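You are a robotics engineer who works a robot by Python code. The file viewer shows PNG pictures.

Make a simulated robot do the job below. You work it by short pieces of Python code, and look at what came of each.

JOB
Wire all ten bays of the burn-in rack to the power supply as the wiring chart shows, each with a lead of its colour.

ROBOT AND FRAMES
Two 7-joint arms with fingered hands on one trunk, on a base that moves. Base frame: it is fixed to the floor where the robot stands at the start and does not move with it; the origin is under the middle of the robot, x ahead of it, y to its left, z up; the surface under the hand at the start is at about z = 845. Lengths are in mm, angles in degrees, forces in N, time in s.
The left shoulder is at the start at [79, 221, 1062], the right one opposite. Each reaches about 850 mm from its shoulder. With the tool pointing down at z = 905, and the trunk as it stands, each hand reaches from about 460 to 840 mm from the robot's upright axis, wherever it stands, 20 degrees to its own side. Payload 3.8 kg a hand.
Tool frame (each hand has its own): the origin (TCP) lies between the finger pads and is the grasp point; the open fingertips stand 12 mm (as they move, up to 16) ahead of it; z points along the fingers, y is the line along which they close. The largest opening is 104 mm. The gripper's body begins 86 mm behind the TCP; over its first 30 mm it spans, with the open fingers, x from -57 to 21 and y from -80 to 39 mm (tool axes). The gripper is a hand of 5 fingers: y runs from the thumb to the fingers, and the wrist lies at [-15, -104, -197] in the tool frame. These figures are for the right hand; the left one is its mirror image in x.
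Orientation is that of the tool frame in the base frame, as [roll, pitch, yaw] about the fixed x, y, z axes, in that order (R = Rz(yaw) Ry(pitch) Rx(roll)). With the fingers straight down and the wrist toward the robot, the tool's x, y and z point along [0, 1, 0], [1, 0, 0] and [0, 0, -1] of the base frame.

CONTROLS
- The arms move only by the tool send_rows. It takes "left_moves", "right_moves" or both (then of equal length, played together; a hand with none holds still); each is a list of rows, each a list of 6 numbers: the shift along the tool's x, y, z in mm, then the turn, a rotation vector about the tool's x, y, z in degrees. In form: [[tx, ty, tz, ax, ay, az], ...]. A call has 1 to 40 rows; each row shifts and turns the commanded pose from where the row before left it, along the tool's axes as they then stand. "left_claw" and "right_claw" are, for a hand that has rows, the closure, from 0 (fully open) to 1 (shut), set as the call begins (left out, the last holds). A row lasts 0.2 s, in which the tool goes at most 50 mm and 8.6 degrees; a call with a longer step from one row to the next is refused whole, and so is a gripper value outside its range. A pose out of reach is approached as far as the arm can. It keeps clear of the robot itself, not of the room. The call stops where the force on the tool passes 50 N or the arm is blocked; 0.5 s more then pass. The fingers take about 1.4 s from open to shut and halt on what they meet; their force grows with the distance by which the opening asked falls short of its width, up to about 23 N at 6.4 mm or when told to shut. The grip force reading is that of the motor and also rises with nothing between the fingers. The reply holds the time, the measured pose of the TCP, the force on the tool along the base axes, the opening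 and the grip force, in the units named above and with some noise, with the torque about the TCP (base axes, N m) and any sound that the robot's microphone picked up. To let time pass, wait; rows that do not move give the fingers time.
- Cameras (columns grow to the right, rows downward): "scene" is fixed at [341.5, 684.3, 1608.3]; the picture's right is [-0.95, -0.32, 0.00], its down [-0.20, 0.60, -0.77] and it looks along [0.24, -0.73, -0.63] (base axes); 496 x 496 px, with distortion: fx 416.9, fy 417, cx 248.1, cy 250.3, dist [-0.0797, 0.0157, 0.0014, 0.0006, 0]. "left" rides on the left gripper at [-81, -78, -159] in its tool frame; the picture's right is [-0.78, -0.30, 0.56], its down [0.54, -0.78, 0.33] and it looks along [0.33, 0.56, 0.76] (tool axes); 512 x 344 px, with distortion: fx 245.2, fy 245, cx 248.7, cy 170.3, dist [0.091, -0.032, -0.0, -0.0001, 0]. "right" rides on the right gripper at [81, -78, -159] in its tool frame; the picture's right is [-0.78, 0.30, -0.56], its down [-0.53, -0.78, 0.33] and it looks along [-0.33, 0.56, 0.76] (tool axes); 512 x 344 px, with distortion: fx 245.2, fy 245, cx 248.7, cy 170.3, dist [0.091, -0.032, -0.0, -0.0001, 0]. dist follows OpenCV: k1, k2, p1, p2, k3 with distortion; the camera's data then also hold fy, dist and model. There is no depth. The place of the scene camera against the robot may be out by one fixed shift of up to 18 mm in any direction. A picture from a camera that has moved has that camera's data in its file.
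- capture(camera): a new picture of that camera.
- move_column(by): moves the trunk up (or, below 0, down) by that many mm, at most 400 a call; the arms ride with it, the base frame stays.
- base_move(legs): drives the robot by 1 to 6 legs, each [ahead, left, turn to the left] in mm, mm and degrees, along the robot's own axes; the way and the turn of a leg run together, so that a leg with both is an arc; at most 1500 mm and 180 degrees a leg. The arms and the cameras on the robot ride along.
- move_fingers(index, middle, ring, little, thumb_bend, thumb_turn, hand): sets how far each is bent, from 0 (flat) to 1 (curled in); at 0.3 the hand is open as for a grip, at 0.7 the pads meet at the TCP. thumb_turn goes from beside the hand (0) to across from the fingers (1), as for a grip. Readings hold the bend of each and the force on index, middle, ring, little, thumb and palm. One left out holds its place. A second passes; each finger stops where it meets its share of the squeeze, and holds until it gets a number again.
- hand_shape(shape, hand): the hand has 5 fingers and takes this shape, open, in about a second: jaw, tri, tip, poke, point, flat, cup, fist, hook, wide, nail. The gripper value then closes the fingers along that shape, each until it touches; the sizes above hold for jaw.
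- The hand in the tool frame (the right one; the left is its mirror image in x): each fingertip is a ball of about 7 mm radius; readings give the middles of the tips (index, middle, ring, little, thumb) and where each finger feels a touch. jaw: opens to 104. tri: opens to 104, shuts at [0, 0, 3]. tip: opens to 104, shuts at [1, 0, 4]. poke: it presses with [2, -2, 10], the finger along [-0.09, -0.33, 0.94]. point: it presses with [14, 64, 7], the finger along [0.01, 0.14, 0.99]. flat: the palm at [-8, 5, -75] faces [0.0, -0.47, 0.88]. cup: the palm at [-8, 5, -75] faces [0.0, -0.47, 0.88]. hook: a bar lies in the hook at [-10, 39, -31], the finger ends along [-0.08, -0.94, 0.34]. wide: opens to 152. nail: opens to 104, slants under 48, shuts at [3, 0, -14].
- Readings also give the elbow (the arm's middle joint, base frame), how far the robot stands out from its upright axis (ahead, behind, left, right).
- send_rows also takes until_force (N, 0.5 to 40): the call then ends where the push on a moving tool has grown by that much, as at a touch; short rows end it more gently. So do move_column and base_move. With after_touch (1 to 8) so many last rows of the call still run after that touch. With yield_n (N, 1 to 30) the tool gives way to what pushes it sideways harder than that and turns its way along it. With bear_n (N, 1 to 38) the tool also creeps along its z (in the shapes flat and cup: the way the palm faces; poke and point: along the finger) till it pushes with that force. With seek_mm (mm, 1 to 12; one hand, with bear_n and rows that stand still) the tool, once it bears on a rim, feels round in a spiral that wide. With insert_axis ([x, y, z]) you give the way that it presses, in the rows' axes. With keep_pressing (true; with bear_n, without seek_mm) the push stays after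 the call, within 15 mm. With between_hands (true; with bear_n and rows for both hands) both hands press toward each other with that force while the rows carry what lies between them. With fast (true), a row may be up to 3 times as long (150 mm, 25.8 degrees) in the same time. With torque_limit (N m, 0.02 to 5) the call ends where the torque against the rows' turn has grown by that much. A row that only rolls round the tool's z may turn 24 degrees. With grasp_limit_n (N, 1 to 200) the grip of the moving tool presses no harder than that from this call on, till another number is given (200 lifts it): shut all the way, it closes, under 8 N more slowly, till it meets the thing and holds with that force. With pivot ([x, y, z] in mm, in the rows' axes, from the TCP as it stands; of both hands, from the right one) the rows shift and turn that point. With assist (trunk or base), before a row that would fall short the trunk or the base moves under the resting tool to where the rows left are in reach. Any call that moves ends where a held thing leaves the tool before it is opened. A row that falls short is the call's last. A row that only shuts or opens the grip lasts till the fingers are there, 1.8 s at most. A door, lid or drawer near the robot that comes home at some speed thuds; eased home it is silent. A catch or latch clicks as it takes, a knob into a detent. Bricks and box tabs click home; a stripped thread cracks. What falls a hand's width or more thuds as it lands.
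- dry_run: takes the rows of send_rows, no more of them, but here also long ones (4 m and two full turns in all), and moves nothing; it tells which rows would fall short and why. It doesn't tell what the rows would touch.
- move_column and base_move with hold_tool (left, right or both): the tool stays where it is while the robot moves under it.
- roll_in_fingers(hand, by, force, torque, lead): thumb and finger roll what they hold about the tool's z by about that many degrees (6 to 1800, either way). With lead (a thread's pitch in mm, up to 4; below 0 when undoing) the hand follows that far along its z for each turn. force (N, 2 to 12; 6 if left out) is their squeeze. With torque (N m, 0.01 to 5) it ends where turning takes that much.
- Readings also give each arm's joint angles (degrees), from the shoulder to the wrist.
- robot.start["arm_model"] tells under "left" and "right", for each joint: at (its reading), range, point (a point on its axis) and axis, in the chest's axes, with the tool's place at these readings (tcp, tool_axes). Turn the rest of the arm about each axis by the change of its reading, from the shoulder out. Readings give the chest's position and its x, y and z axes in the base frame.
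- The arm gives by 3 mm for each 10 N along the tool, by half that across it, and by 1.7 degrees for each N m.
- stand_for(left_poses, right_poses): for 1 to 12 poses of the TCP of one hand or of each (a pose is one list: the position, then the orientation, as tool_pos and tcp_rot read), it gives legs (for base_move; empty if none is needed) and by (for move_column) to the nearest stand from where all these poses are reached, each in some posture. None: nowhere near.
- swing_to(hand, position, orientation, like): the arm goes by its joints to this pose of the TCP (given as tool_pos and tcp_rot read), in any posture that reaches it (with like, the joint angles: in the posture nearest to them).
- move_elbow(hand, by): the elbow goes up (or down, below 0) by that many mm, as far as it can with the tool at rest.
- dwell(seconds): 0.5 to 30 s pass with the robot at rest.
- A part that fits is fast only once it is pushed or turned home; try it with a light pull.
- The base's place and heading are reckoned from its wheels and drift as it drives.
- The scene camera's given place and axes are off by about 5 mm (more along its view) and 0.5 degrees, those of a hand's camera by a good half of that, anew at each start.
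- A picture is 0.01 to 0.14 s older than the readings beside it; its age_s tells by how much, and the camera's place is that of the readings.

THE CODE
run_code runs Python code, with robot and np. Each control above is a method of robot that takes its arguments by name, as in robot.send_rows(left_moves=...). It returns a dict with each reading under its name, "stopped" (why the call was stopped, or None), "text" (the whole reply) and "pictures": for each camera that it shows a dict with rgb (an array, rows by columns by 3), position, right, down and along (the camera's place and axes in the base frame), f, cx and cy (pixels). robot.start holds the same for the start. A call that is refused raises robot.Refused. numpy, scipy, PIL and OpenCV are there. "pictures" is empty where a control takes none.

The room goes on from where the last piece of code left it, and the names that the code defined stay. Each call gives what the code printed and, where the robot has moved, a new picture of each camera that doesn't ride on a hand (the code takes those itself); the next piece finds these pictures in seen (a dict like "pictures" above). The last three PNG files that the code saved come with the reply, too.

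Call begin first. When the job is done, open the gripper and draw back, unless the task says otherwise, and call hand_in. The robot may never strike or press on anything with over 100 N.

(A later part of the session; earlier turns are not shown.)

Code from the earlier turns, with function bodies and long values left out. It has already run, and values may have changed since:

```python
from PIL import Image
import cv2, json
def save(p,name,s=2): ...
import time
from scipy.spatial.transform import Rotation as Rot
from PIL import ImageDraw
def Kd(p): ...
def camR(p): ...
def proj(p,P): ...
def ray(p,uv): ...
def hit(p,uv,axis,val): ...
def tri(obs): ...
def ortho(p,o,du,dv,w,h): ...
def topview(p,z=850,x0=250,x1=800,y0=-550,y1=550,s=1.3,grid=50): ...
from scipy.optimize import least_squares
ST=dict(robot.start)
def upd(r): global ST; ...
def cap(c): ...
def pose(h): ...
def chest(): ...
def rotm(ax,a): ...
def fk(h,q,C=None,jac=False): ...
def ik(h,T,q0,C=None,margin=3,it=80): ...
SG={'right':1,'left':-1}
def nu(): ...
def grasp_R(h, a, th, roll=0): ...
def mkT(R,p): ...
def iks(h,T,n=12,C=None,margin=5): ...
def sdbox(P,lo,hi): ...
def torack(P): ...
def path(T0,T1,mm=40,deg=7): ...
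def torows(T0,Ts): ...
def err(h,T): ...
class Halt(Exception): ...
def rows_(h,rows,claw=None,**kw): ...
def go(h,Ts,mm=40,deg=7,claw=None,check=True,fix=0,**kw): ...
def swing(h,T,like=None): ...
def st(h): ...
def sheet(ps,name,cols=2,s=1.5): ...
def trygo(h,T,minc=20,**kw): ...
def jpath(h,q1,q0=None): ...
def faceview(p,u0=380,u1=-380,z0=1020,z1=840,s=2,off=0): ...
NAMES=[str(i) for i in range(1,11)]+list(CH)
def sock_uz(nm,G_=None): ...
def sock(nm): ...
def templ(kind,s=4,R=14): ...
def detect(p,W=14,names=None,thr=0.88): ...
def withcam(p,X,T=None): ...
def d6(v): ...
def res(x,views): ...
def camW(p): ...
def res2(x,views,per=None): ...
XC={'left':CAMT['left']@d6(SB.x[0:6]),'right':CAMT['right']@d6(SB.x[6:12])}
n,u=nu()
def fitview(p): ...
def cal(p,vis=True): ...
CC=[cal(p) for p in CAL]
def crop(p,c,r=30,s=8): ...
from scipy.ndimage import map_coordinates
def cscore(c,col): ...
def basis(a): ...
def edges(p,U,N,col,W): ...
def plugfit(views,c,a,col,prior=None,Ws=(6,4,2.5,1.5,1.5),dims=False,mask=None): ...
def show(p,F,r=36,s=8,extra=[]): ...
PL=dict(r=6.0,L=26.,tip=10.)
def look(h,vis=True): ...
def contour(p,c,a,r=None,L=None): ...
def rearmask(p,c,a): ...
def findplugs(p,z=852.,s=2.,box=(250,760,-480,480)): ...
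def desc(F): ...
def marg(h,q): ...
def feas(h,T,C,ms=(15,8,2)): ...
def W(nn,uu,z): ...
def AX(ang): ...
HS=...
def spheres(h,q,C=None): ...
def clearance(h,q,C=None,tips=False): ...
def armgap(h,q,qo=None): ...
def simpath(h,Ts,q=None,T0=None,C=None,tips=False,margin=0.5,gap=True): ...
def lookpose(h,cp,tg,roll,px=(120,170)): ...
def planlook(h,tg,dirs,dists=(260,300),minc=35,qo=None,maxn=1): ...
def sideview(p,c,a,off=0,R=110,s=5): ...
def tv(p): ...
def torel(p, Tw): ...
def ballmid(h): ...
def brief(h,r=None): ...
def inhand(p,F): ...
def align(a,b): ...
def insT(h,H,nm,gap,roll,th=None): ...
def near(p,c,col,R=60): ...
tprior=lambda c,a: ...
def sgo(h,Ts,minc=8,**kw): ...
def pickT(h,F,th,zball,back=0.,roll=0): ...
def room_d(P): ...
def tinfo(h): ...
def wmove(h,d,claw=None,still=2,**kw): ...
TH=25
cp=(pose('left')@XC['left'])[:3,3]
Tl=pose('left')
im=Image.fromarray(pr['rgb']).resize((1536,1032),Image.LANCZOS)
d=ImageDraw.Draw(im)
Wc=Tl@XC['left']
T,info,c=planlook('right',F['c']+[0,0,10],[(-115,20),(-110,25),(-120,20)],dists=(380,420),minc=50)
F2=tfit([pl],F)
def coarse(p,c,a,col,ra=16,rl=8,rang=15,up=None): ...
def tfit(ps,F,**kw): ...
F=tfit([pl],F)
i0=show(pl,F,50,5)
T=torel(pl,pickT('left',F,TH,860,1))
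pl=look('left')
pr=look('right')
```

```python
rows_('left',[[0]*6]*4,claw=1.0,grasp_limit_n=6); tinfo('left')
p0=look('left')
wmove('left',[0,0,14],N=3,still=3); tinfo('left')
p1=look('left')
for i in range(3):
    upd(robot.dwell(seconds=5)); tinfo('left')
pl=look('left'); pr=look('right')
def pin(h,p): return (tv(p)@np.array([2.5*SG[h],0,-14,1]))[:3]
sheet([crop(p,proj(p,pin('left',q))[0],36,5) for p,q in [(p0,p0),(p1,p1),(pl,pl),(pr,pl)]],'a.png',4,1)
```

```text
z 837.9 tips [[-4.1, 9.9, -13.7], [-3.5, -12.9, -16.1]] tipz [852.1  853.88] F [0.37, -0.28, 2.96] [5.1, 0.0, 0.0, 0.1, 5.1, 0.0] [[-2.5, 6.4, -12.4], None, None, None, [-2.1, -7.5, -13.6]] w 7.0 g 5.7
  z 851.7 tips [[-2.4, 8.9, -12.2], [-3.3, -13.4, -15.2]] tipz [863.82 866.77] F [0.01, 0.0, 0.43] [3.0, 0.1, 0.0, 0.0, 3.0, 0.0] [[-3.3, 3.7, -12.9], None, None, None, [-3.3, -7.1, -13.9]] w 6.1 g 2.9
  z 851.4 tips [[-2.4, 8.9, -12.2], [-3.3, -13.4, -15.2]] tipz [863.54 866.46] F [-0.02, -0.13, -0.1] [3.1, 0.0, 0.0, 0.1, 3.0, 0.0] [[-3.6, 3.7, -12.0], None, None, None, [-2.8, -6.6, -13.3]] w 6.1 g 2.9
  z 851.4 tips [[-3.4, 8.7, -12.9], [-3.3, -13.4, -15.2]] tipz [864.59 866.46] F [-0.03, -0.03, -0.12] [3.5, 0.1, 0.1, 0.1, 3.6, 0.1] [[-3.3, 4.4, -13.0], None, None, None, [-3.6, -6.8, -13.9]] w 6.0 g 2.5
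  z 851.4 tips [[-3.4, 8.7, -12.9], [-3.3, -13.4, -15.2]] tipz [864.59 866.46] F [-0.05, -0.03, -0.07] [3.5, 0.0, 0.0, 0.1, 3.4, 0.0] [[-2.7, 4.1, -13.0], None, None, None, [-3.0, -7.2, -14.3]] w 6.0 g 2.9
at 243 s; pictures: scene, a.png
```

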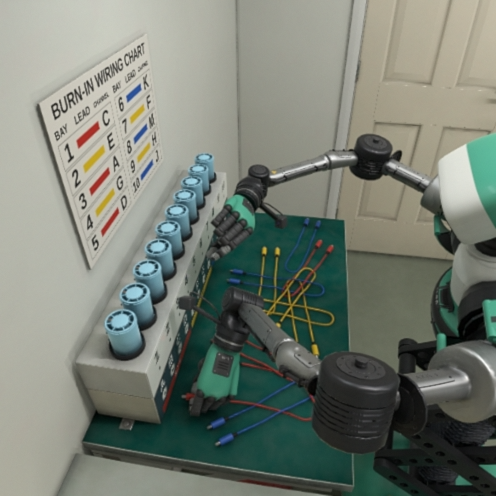

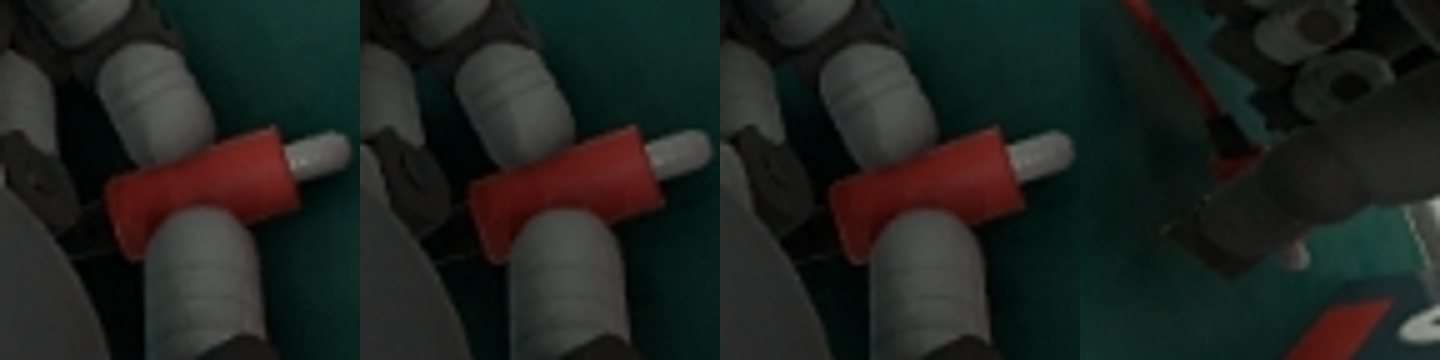

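```python
ims=[]
for g in [10,15]:
    rows_('left',[[0]*6]*5,claw=1.0,grasp_limit_n=g); tinfo('left')
    for i in range(2):
        upd(robot.dwell(seconds=5)); tinfo('left')
    p=look('left'); ims.append(crop(p,proj(p,pin('left',p))[0],36,7))
sheet(ims,'a.png',3,1)
```

```text
z 851.4 tips [[-3.4, 8.7, -12.9], [-3.3, -13.4, -15.2]] tipz [864.59 866.46] F [-0.03, 0.0, 0.03] [3.6, 0.1, 0.0, 0.0, 3.6, 0.1] [[-2.2, 3.6, -12.8], None, None, None, [-3.0, -7.1, -14.1]] w 5.9 g 4.2
  z 851.4 tips [[-3.4, 8.7, -12.9], [-3.3, -13.4, -15.2]] tipz [864.59 866.46] F [-0.1, -0.08, -0.14] [4.0, 0.0, 0.1, 0.1, 4.1, 0.0] [[-2.9, 3.9, -13.0], None, None, None, [-2.5, -7.3, -12.9]] w 5.6 g 4.2
  z 851.4 tips [[-3.4, 8.7, -12.9], [-3.3, -13.4, -15.2]] tipz [864.59 866.46] F [-0.02, -0.07, -0.22] [4.0, 0.0, 0.0, 0.1, 4.2, 0.0] [[-2.8, 4.0, -12.6], None, None, None, [-2.8, -7.0, -12.9]] w 5.6 g 5.0
  z 851.4 tips [[-2.6, 8.4, -12.3], [-4.7, -12.8, -15.0]] tipz [863.71 866.88] F [-0.14, 0.15, -0.18] [6.1, 0.0, 0.0, 0.0, 6.0, 0.1] [[-2.7, 4.1, -11.9], None, None, None, [-2.3, -7.0, -14.0]] w 5.1 g 6.4
  z 851.4 tips [[-4.2, 8.9, -13.2], [-3.6, -13.2, -15.7]] tipz [865.21 867.04] F [-0.05, -0.14, -0.04] [6.6, 0.0, 0.0, 0.0, 6.7, 0.0] [[-3.5, 4.2, -12.5], None, None, None, [-2.7, -7.1, -14.6]] w 5.4 g 6.9
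  z 851.4 tips [[-4.2, 8.9, -13.2], [-3.6, -13.2, -15.7]] tipz [865.21 867.04] F [-0.12, 0.02, -0.08] [6.5, 0.1, 0.0, 0.0, 6.8, 0.0] [[-2.8, 4.4, -13.1], None, None, None, [-2.8, -7.4, -14.5]] w 5.4 g 6.7
at 266 s; pictures: scene, a.png
```

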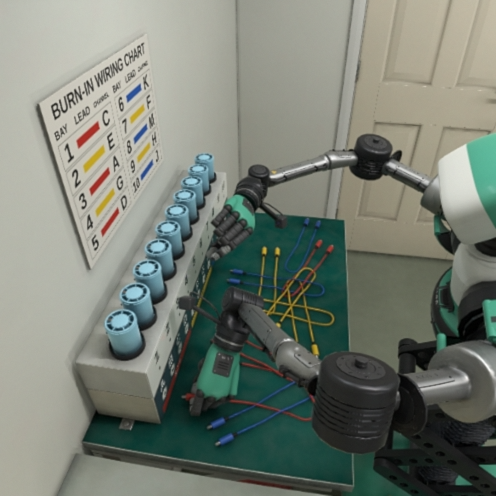

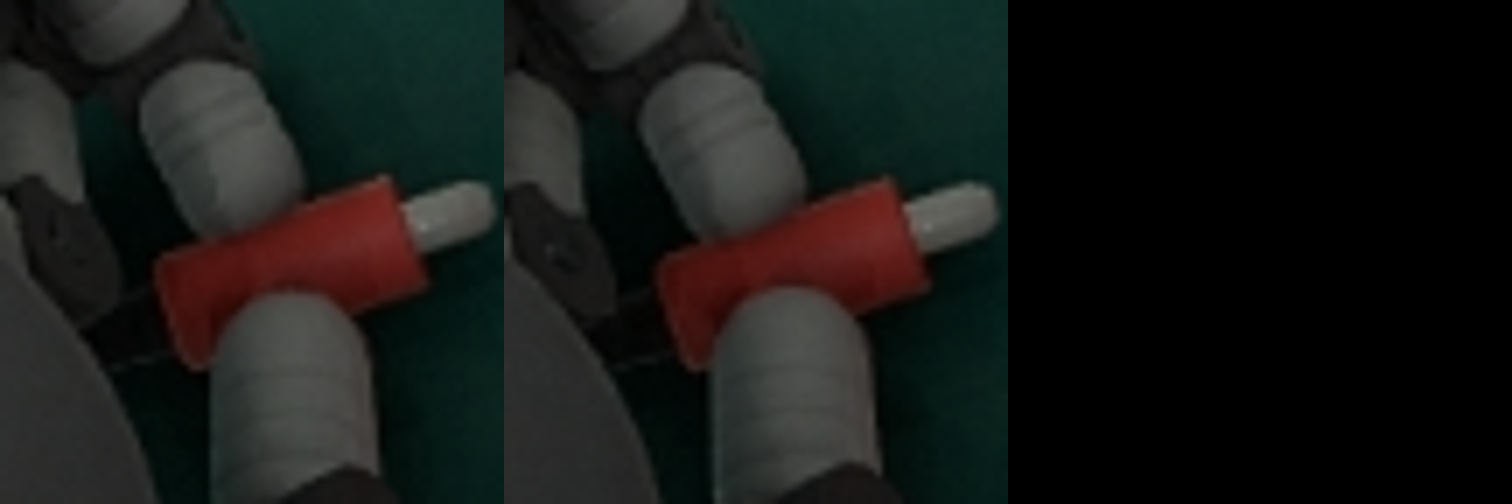

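```python
rows_('left',[[0]*6]*5,claw=1.0,grasp_limit_n=25); tinfo('left')
upd(robot.dwell(seconds=6)); tinfo('left')
pl=look('left')
def hprior(p,h,H0,w=1.0):
    Ti=np.linalg.inv(tv(p)); t=np.array(ST[h+'_touch'][0]+ST[h+'_touch'][4]).reshape(2,3).mean(0)
    def f(c,a):
        cc=Ti[:3,:3]@c+Ti[:3,3]; aa=Ti[:3,:3]@a; d=t-cc; d=d-aa*(d@aa)
        return np.r_[d*0.3*w,(aa-H0['a'])*3]
    return f
def H0(h,th): return dict(c=np.array([3.*SG[h],-1.5,-13.3]),a=np.array([SG[h]*np.cos(np.radians(th)),0,np.sin(np.radians(th))]))
def hfit(ps,h,H,col,docoarse=True):
    p=ps[0]; T=tv(p); c=T[:3,:3]@H['c']+T[:3,3]; a=T[:3,:3]@H['a']
    if docoarse:
        up=np.array(p['position'])-c; up-=a*(up@a); up/=np.linalg.norm(up); _,c,a=coarse(p,c,a,col,ra=8,rl=3,rang=10,up=up)
    F=plugfit(ps,c,a,col,prior=hprior(p,h,H),Ws=(3,2,1.5,1.5)); F['col']=col; return F
Fh=hfit([pl],'left',H0('left',TH),'r'); H=inhand(pl,Fh); print(desc(Fh),Fh['n'],H)
T=insT('left',H,'A',20,-25); print(simpath('left',[T])[1],simpath('left',[insT('left',H,'A',-10,-25)])[1])
T1=pose('left'); T1[2,3]+=20; T1[:3,3]-=n*5
sgo('left',[T1,T],mm=12,deg=4,minc=3); tinfo('left')
pl=look('left'); pr=look('right'); print(pl.get('dx'),pr.get('dx'),list(pl['det']),list(pr['det']))
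Fh=hfit([pl],'left',H,'r'); print(desc(Fh),Fh['n'],inhand(pl,Fh))
Fs=hfit([pl,pr],'left',H,'r'); print(desc(Fs),Fs['n'],inhand(pl,Fs))
sheet([pl,pr],'b.png',2,1.5)
sheet([show(pl,Fs,45,8,[sock('A')]),show(pr,Fs,30,12,[sock('A')])],'a.png',2,1)
```

```text
z 851.4 tips [[-4.9, 7.6, -11.7], [-3.6, -13.2, -15.7]] tipz [864.13 867.04] F [-0.03, -0.04, -0.18] [9.0, 0.0, 0.1, 0.0, 9.3, 0.1] [[-5.1, 3.9, -11.1], None, None, None, [-3.8, -6.9, -12.7]] w 4.8 g 10.3
  z 851.4 tips [[-4.9, 7.6, -11.7], [-3.5, -12.4, -14.6]] tipz [864.13 866.01] F [-0.09, 0.01, -0.05] [9.1, 0.0, 0.1, 0.0, 9.4, 0.0] [[-5.9, 3.1, -10.7], None, None, None, [-4.6, -7.5, -13.8]] w 4.9 g 10.1
r n=-49.5 u=282.9 z=864.0 ang=4.6 el=2.2 [33] {'c': array([ -4.84,  -2.66, -11.56]), 'a': array([-0.92, -0.04,  0.38])}
34.12996181398944 6.627468230471063
  z 875.3 tips [[-4.9, 7.6, -11.7], [-4.5, -11.7, -15.0]] tipz [883.56 894.4 ] F [-0.23, 0.12, -0.33] [9.2, 0.0, 0.1, 0.0, 9.2, 0.1] [[-5.2, 3.8, -10.5], None, None, None, [-5.0, -7.0, -12.8]] w 4.9 g 10.3
None [-0.5   0.29  0.66  0.13  0.28  0.06] ['1'] ['1', '2', '3', '4', 'B', 'C', 'D']
r n=-42.4 u=298.4 z=886.8 ang=4.2 el=-0.2 [29] {'c': array([ -4.82,  -2.25, -10.48]), 'a': array([-0.93,  0.02,  0.36])}
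r n=-42.4 u=298.4 z=887.0 ang=4.3 el=-0.0 [29, 15] {'c': array([ -4.92,  -2.34, -10.64]), 'a': array([-0.93,  0.02,  0.36])}
at 278 s; pictures: scene, b.png, a.png
```

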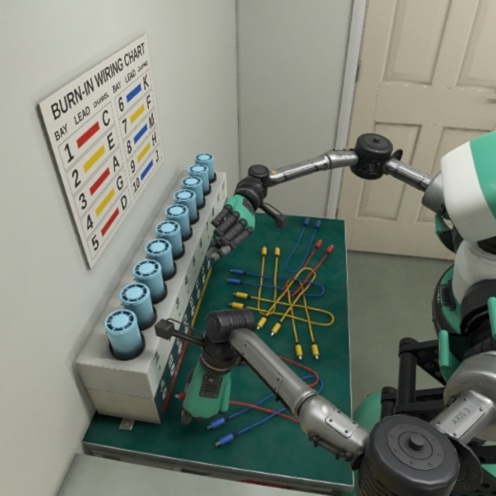

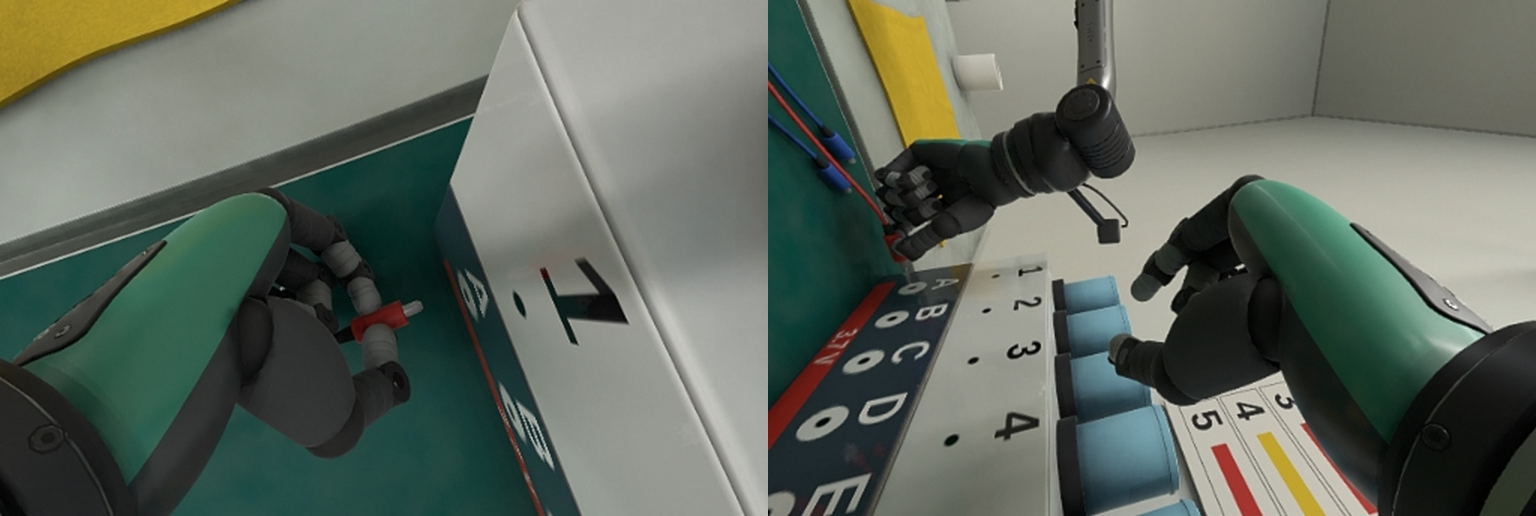

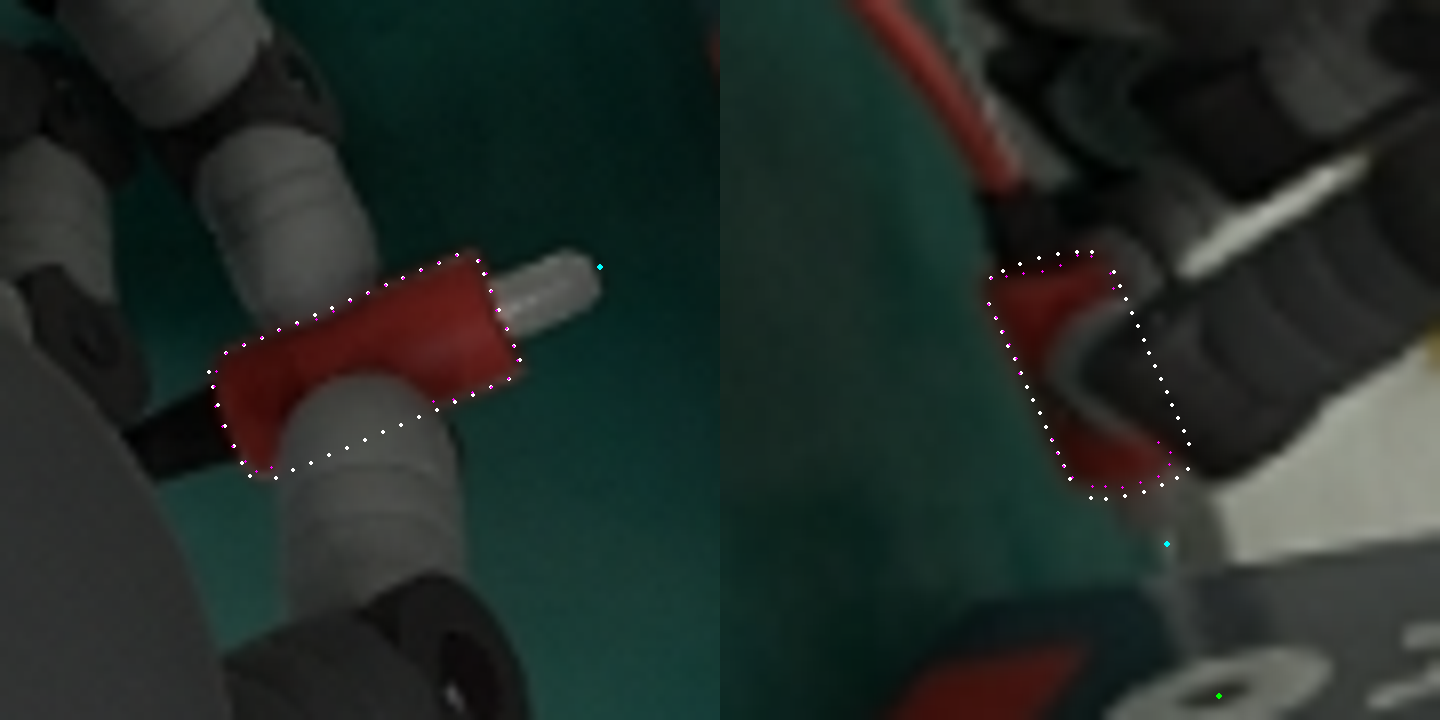

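```python
poly=np.array([(248,145),(295,112),(338,112),(420,160),(512,210),(512,344),(405,344),(345,258),(260,293),(200,315),(195,282),(250,240),(265,190)])
HM={}
for h in ['left','right']:
    P=poly.copy()
    if h=='left': P[:,0]=497-P[:,0]; P[P[:,0]<0,0]=0
    m=np.zeros((344,512),np.uint8); cv2.fillPoly(m,[P.astype(np.int32)],1); HM[h]=cv2.dilate(m,np.ones((9,9),np.uint8))
LM={}
for nm in NAMES:
    a,z=sock_uz(nm)
    if nm.isdigit(): LM[nm]=(a,z,8,8); LM['L'+nm]=(a,z+33.5,19 if nm=='10' else 13,14.5)
    else: LM[nm]=(a,z,15,14); LM['L'+nm]=(a,z+29.5,15,14)
MS=4; PAT={}
for nm,(a,z,ru,rz) in LM.items():
    RU,RZ=ru+8,rz+8; cand=[]
    for p in CC:
        if 'dx' not in p: continue
        cs=np.array([W(0,a+i*(ru+3),z+j*(rz+3)) for i in(-1,0,1) for j in(-1,0,1)]); U=proj(p,cs)
        if U.min()<2 or U[:,0].max()>509 or U[:,1].max()>341: continue
        if HM[p['cam']][U[:,1].astype(int),U[:,0].astype(int)].any(): continue
        J=np.array([U[7]-U[1],U[5]-U[3]])/[[2*ru+6],[2*rz+6]]; cand.append((np.linalg.svd(J)[1].min(),p))
    cand.sort(key=lambda x:-x[0]); ims=[];ws=[]
    for w,p in cand[:3]:
        if w<cand[0][0]*0.75: break
        ims.append(ortho(p,W(0,a+RU,z+RZ),-u/MS,[0,0,-1/MS],int(2*RU*MS)+1,int(2*RZ*MS)+1).astype(np.float32).mean(2)); ws.append(w**3)
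    PAT[nm]=np.average(ims,0,ws).astype(np.float32)
sheet([Image.fromarray(v.astype(np.uint8)) for v in PAT.values()],'b.png',11,0.6)
def match(p,Wp=6,thr=0.9):
    n,u=nu(); out={}; g=p['rgb'].astype(np.float32).mean(2)
    for nm,(a,z,ru,rz) in LM.items():
        P=W(0,a,z); U=proj(p,[P,P+u*ru,P-u*ru,P+[0,0,rz],P-[0,0,rz]])
        if U.min()<1 or U[:,0].max()>510 or U[:,1].max()>342: continue
        if (np.array(p['position'])-P)@n>-12: continue
        cs=proj(p,[P+u*ru*i+[0,0,rz*j] for i in(-1,1) for j in(-1,1)])
        x0,y0=np.floor(cs.min(0)).astype(int)-2; x1,y1=np.ceil(cs.max(0)).astype(int)+2
        if x1-x0>160 or y1-y0>160: continue
        k=3; xx,yy=np.meshgrid(x0+(np.arange((x1-x0+1)*k)-1)/k,y0+(np.arange((y1-y0+1)*k)-1)/k)
        # local homography from the face to the picture
        gs=np.array([(i,j) for i in(-1.2,0,1.2) for j in(-1.2,0,1.2)])*[ru,rz]
        Hm,_=cv2.findHomography(proj(p,[P+u*i+[0,0,j] for i,j in gs]),gs)
        if Hm is None: continue
        q=cv2.perspectiveTransform(np.c_[xx.ravel(),yy.ravel()][None].astype(float),Hm)[0].reshape(*xx.shape,2)
        t=cv2.remap(PAT[nm],((ru+8-q[...,0])*MS).astype(np.float32),((rz+8-q[...,1])*MS).astype(np.float32),cv2.INTER_LINEAR,borderMode=cv2.BORDER_REPLICATE)
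        mk=((abs(q[...,0])<ru)&(abs(q[...,1])<rz))[1::k,1::k]; t=cv2.GaussianBlur(t,(0,0),1.2)[1::k,1::k]
        if mk.sum()<25: continue
        gp=cv2.copyMakeBorder(g,40,40,40,40,cv2.BORDER_REPLICATE)
        if min(x0,y0)-Wp<-40 or x1+Wp>550 or y1+Wp>382: continue
        im=gp[y0-Wp+40:y1+Wp+41,x0-Wp+40:x1+Wp+41]
        m=np.nan_to_num(cv2.matchTemplate(im,t,cv2.TM_CCOEFF_NORMED,mask=mk.astype(np.float32)),posinf=0,neginf=0); j,i=np.unravel_index(m.argmax(),m.shape)
        if m[j,i]<thr-0.08 or i in(0,2*Wp) or j in(0,2*Wp): continue
        my,mx=np.nonzero(mk); tv_=t[mk]; tv_=(tv_-tv_.mean())/tv_.std()
        def f(d):
            v=map_coordinates(g,[y0+my+d[1],x0+mx+d[0]],order=1,mode='nearest'); return (v-v.mean())/(v.std()+1e-6)-tv_
        s=least_squares(f,[i-Wp+.01,j-Wp+.01],diff_step=None,max_nfev=8,x_scale=1.,jac=lambda d:np.c_[f(d+[.3,0])-f(d-[.3,0]),f(d+[0,.3])-f(d-[0,.3])]/.6)
        sc=1-np.mean(s.fun**2)/2
        if sc>=thr: out[nm]=(U[0]+s.x,sc)
    return out
def fitview(p):
    P=np.array([W(0,*LM[k][:2]) for k in p['det']]); U=np.array([v[0] for v in p['det'].values()])
    def f(x):
        o=(proj(withcam(p,XC[p['cam']],p['T']@d6(x)),P)-U).ravel()/0.15; o=np.sign(o)*2*np.sqrt(np.log1p((o/2)**2))
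        return np.r_[o,x/np.r_[[0.9]*3,[.15]*3]]
    x=least_squares(lambda x:np.r_[(proj(withcam(p,XC[p['cam']],p['T']@d6(x)),P)-U).ravel()/0.3,x/np.r_[[0.9]*3,[.15]*3]],np.zeros(6)).x
    s=least_squares(f,x); p['res']=float(np.median(np.linalg.norm(proj(withcam(p,XC[p['cam']],p['T']@d6(s.x)),P)-U,axis=1))); return s.x
def cal(p,vis=True,Wp=6):
    q=withcam(p,XC[p['cam']]); q.pop('Tv',None); q.pop('dx',None); q['det']={}
    if vis:
        for w in (Wp,3):
            q['det']=match(q,w)
            if len(q['det'])<2: break
            q['dx']=fitview(q); q['Tv']=q['T']@d6(q['dx']); q=withcam(q,XC[p['cam']],q['Tv'])
    return q
def vinfo(p): return '%s lm=%s dx=%s res=%.2f'%(p['cam'],','.join(p['det']),p.get('dx'),p.get('res',-1))
t0=time.time()
for p in [pl,pr,CC[3],CC[12]]: print(vinfo(cal(p)),p.get('dx'))
print(time.time()-t0)
pl=cal(pl); pr=cal(pr)
for ps in ([pl],[pl,pr]):
    Fs=hfit(ps,'left',H,'r'); print(desc(Fs),Fs['n'],inhand(pl,Fs),torack(Fs['c']+Fs['a']*23))
```

```text
left lm=1,L1,A,LA,B,LB dx=[ 1.54  0.15  0.06 -0.02 -0.06  0.08] res=0.22 None
right lm=1,L1,2,L2,3,L3,4,L4,A,LA,B,LB,C,LC,D,LD dx=[ 0.05  0.58 -0.33  0.19  0.12 -0.04] res=0.15 [-0.5   0.29  0.66  0.13  0.28  0.06]
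right lm=L6,7,L7,8,L8,9,L9,10,L10,E,LF,H,LH,J,LJ,K,LK,L,LL,M,LM dx=[-0.17  0.1  -0.02  0.02  0.16  0.07] res=0.06 [-0.22  0.07  0.09 -0.01  0.16  0.08]
left lm=1,L1,2,L2,3,L3,4,L4,L5,A,LA,B,LB,C,LC,D,LD,E,LE,LG dx=[ 0.19 -0.02 -0.76 -0.07 -0.    0.04] res=0.05 [ 0.09  0.06 -0.71 -0.06  0.06  0.03]
2.194721221923828
r n=-43.9 u=298.2 z=886.2 ang=4.2 el=-0.1 [29] {'c': array([ -4.82,  -2.25, -10.48]), 'a': array([-0.93,  0.02,  0.36])} [[-20.92 299.83 886.13]]
r n=-43.8 u=298.1 z=887.0 ang=4.4 el=-0.2 [28, 17] {'c': array([ -5.15,  -2.61, -11.15]), 'a': array([-0.93,  0.02,  0.36])} [[-20.87 299.9  886.93]]
at 278 s; pictures: b.png
```

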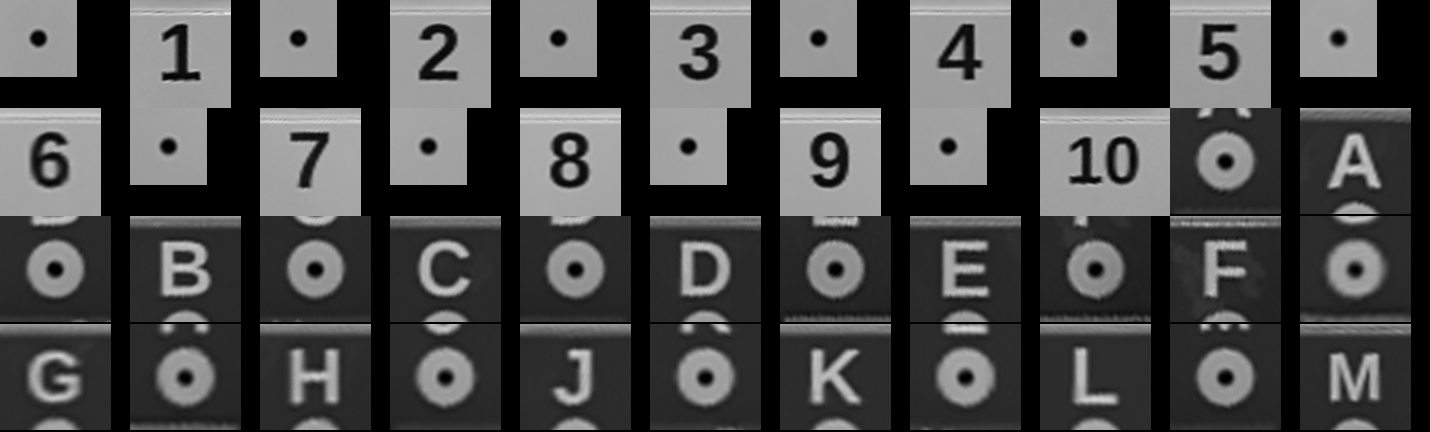

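```python
def tipof(F): return F['c']+F['a']*(PL['L']/2+PL['tip'])
def rel(F,nm):
    n,u=nu(); d=tipof(F)-sock(nm); return np.array([d@n,d@u,d[2],np.degrees(np.arctan2(F['a']@u,F['a']@n)),np.degrees(np.arcsin(F['a'][2]))])
def correct(h,p,F,nm,gap,k=1.0,mm=6,deg=2.5,bias=0):
    n,u=nu(); Tv=tv(p); Rc=Rot.from_matrix(align(F['a'],n)); Rc=Rot.from_rotvec(Rc.as_rotvec()*k).as_matrix()
    tip=tipof(F); Tn=mkT(Rc@Tv[:3,:3],sock(nm)+bias-n*gap+Rc@(Tv[:3,3]-tip))
    rows=torows(Tv,path(Tv,Tn,mm,deg))+[[0]*6]
    d=robot.dry_run(**{h+'_moves':rows})
    if 'every row is in reach' not in d['text']: raise Halt(d['text'])
    r=rows_(h,rows)
    if r['stopped']: raise Halt(r['stopped'])
H=inhand(pl,Fs)
correct('left',pl,Fs,'A',6); pl=look('left'); pr=look('right'); print(vinfo(pl),vinfo(pr),sep='\n')
for ps in ([pl],[pl,pr]):
    Fs=hfit(ps,'left',H,'r'); print(rel(Fs,'A'),Fs['n'],inhand(pl,Fs))
sheet([show(pl,Fs,45,8,[sock('A')]),show(pr,Fs,30,12,[sock('A')])],'a.png',2,1)
```

```text
left lm=1,L1,A,LA,B,LB dx=[ 0.42  1.3  -0.99 -0.19 -0.04  0.08] res=0.16
right lm=1,L1,2,L2,3,L3,4,L4,LA,B,LB,C,LC,D,LD dx=[ 0.15  0.53 -0.35  0.17  0.15  0.02] res=0.15
[-5.87  0.71 -1.88 -0.09 -0.43] [30] {'c': array([ -4.97,  -2.49, -10.82]), 'a': array([-0.93,  0.02,  0.36])}
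[-5.75  0.87 -0.2   0.37 -0.62] [29, 19] {'c': array([ -5.67,  -3.24, -12.25]), 'a': array([-0.93,  0.03,  0.36])}
at 280 s; pictures: scene, a.png
```

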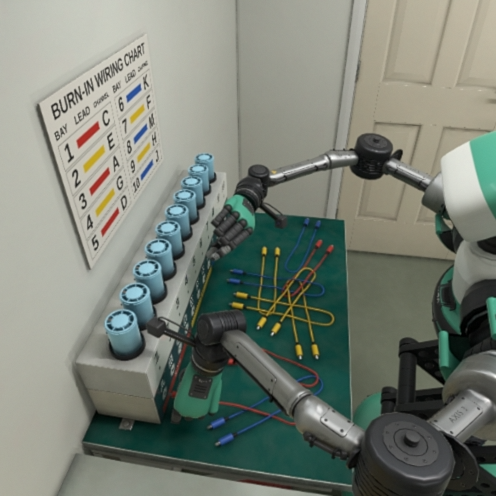

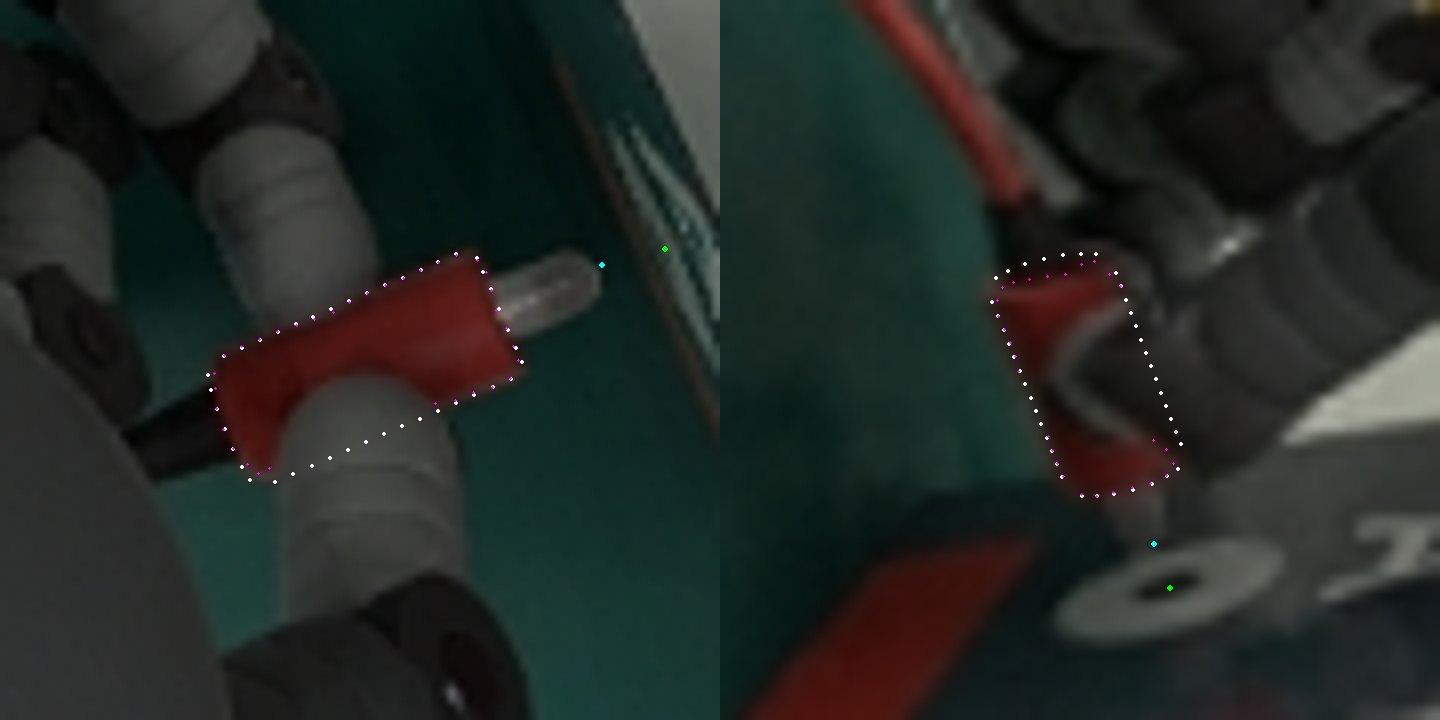

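```python
def finfo(h):
    n,u=nu(); f=np.array(ST[h+'_mean force']); snd=[l for l in ST['text'].split('\n') if any(w in l for w in('sound','heard','click','microph'))]
    print('  P',torack(pose(h)[:3,3])[0],'F(n,u,z)',np.array([f@n,f@u,f[2]]),'ff',ST[h+'_finger forces'][0],ST[h+'_finger forces'][4],'w',ST[h+'_width'],snd,ST['stopped']); return np.array([f@n,f@u,f[2]])
wmove('left',n*3-u*0.8+[0,0,1.0],still=3); finfo('left')
for i in range(10):
    wmove('left',n*1.5,still=3); f=finfo('left')
    if f[0]<-5: break
pl=look('left'); pr=look('right'); print(vinfo(pl),vinfo(pr),sep='\n')
Fs=hfit([pl],'left',H,'r'); print(rel(Fs,'A'),Fs['n'],inhand(pl,Fs))
sheet([show(pl,Fs,45,8,[sock('A')]),show(pr,Fs,30,12,[sock('A')])],'a.png',2,1)
```

```text
P [-25.94 294.25 875.  ] F(n,u,z) [ 0.11 -0.16 -0.31] ff 9.3 9.3 w 4.8 [] None
  P [-24.56 294.63 874.9 ] F(n,u,z) [-0.11  0.08 -0.11] ff 9.1 9.2 w 4.8 [] None
  P [-22.  293.5 876.4] F(n,u,z) [-0.11 -0.04 -0.58] ff 9.1 9.1 w 4.8 [] None
  P [-21.42 295.23 876.4 ] F(n,u,z) [-1.12  0.46 -0.7 ] ff 9.9 9.4 w 4.8 [] None
  P [-19.81 295.17 876.2 ] F(n,u,z) [-1.59  0.32 -0.7 ] ff 9.9 9.7 w 4.7 [] None
  P [-19.05 293.63 875.9 ] F(n,u,z) [-2.11  1.14 -0.76] ff 14.8 12.1 w 4.1 [] None
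  P [-17.63 292.99 877.9 ] F(n,u,z) [-2.56  1.02 -0.79] ff 19.6 18.3 w 4.2 [] None
  P [-17.48 293.27 877.8 ] F(n,u,z) [-3.81  1.54 -0.68] ff 20.8 19.3 w 4.2 [] None
  P [-15.72 292.88 876.5 ] F(n,u,z) [-5.56  1.1  -0.63] ff 20.6 19.3 w 4.2 [] None
left lm= dx=None res=-1.00
right lm=1,L1,2,L2,3,L3,4,L4,B,LB,C,LC,D,LD dx=[ 1.33  0.76 -0.97  0.13  0.16  0.  ] res=0.14
[ 6.03 -0.02 -1.04  3.23  0.85] [29] {'c': array([-2.4 , -1.5 , -9.58]), 'a': array([-0.94,  0.07,  0.32])}
at 291 s; pictures: scene, a.png
```

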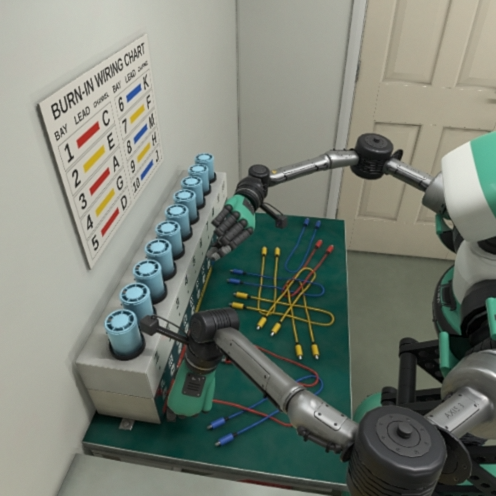

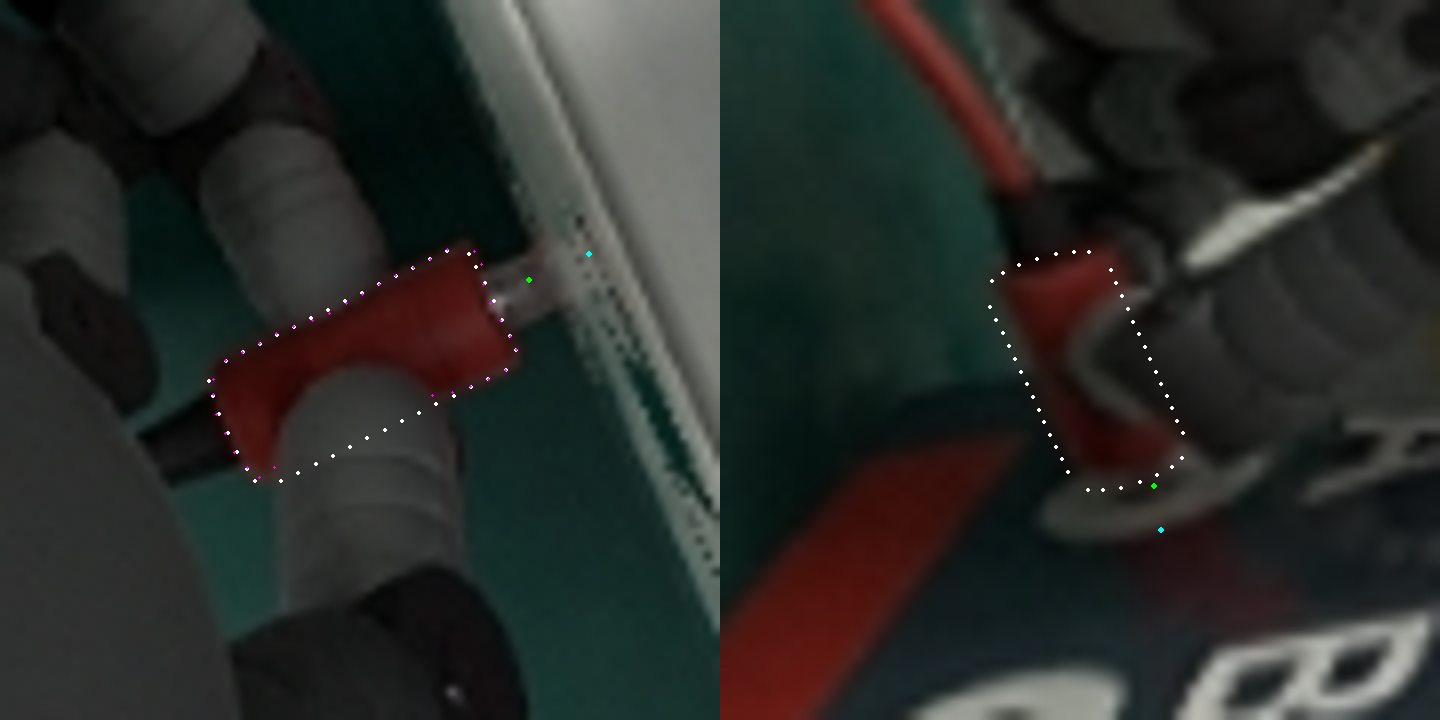

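```python
for i in range(8):
    wmove('left',n*1.3+u*(0.5 if i==0 else 0),still=3); f=finfo('left')
    if f[0]<-13: break
print(ST['text'][-400:])
pl=look('left'); pr=look('right')
Fs=hfit([pl],'left',H,'r'); print(rel(Fs,'A'),Fs['n'],inhand(pl,Fs))
sheet([show(pl,Fs,45,8,[sock('A')]),show(pr,Fs,30,12,[sock('A')])],'a.png',2,1)
```

```text
P [-15.46 293.85 877.  ] F(n,u,z) [-7.22  1.26 -0.95] ff 20.9 19.0 w 4.2 [] None
  P [-14.79 293.03 875.7 ] F(n,u,z) [-8.01  0.65 -1.32] ff 20.7 19.2 w 3.9 [] None
  P [-13.62 293.96 876.7 ] F(n,u,z) [-10.51   1.66  -1.57] ff 21.6 18.8 w 4.1 [] None
  P [-11.86 293.57 876.4 ] F(n,u,z) [-8.15  1.24 -1.2 ] ff 21.7 19.7 w 4.2 [] None
  P [-11.91 293.27 874.7 ] F(n,u,z) [-8.22  0.55 -1.18] ff 21.4 20.1 w 4.2 ['heard: snap'] None
  P [-11.53 293.11 874.8 ] F(n,u,z) [-8.92  0.58 -1.22] ff 21.7 20.1 w 4.5 [] None
  P [ -9.94 294.16 876.5 ] F(n,u,z) [-12.7    0.31  -1.04] ff 22.1 21.4 w 4.6 [] None
  P [ -9.53 294.2  876.6 ] F(n,u,z) [-15.75   0.2   -1.09] ff 22.4 22.0 w 4.6 [] None
es: [113.4, 29.0, -95.8, 78.9, 2.3, 38.2, 48.2]
right_elbow: [343.1, -336.9, 1112.3]
left joints allow a turn about the tool's z of: [110.0, -230.0]
trunk travel left (down, up): [-152.0, 304.0]
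robot x, y, heading: [-0.2, 1.4, 0.1]
stands out: [629.0, 316.0, 522.0, 407.0]
chest position: [36.2, 0.0, 1077.0]
chest axes: [[0.9722, 0.0002, -0.2341], [-0.0001, 1.0, 0.0002], [0.2341, -0.0002, 0.9722]]
[10.89 -1.31  2.2  -2.43  8.27] [14] {'c': array([-1.35, -1.91, -9.98]), 'a': array([-0.97, -0.08,  0.25])}
at 299 s; pictures: scene, a.png
```

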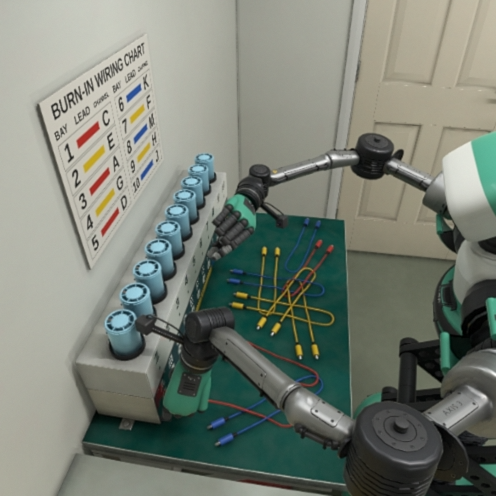

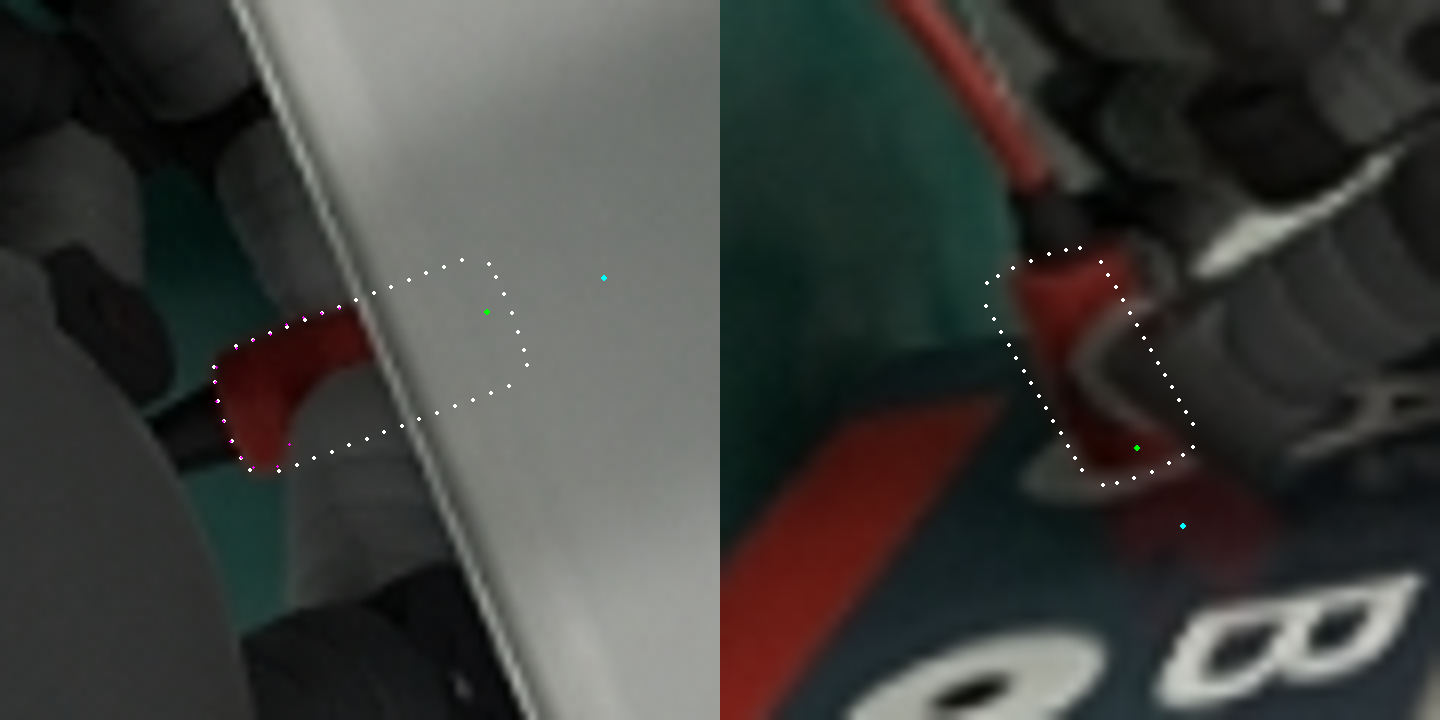

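```python
for i in range(8):
    wmove('left',-n*1.3,still=3); f=finfo('left')
    if f[0]>1.0: break
wmove('left',n*0.5,claw=0.78,still=3); finfo('left')
T=pose('left'); up=-grasp_R('left',n,0,-25)[:,2]
T1=T.copy(); T1[:3,3]+=up*22-n*6; T2=T1.copy(); T2[:3,3]+=-n*70+[0,0,40]
go('left',[T1,T2],mm=12); finfo('left')
pl=look('left'); pr=look('right'); print(vinfo(pl),vinfo(pr),sep='\n')
Fs=plugfit([pl,pr],sock('A')-n*13,n,'r'); print(rel(Fs,'A'),Fs['n'])
sheet([pl,pr],'b.png',2,1.5)
sheet([show(pl,Fs,45,8,[sock('A')]),show(pr,Fs,30,12,[sock('A')])],'a.png',2,1)
```

```text
P [ -9.63 294.21 876.7 ] F(n,u,z) [-12.67   0.2   -1.8 ] ff 21.7 21.4 w 4.6 [] None
  P [ -9.73 294.23 876.7 ] F(n,u,z) [-10.04   0.74  -1.35] ff 21.7 21.1 w 4.6 [] None
  P [-10.05 294.08 876.6 ] F(n,u,z) [-7.8   0.56 -1.2 ] ff 21.6 21.1 w 4.6 [] None
  P [-11.11 293.85 876.5 ] F(n,u,z) [-5.04  1.1  -0.97] ff 21.6 20.9 w 4.6 [] None
  P [-11.52 293.81 876.4 ] F(n,u,z) [-2.66  0.44 -1.37] ff 21.1 21.2 w 4.5 [] None
  P [-11.53 293.11 877.1 ] F(n,u,z) [-1.45  0.78 -1.69] ff 16.9 15.7 w 4.8 [] None
  P [-12.27 292.92 875.9 ] F(n,u,z) [1.9  0.95 0.85] ff 17.5 18.0 w 4.4 [] None
  P [-11.79 293.35 877.4 ] F(n,u,z) [-0.39 -0.11  0.  ] ff 0.0 0.0 w 22.9 [] None
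  P [-88.65 303.   936.1 ] F(n,u,z) [-0.39 -0.11  0.  ] ff 0.1 0.0 w 22.9 [] None
left lm=1,L1,2,LA,B,LB,C,LC dx=[ 0.89  0.53 -0.11 -0.02  0.09  0.  ] res=0.21
right lm=1,L1,2,L2,3,L3,4,L4,LA,B,LB,C,LC,D,LD dx=[ 0.01  1.38 -0.98  0.12  0.14  0.04] res=0.15
[9.81 0.18 0.2  2.51 0.25] [31, 34]
at 312 s; pictures: scene, b.png, a.png
```

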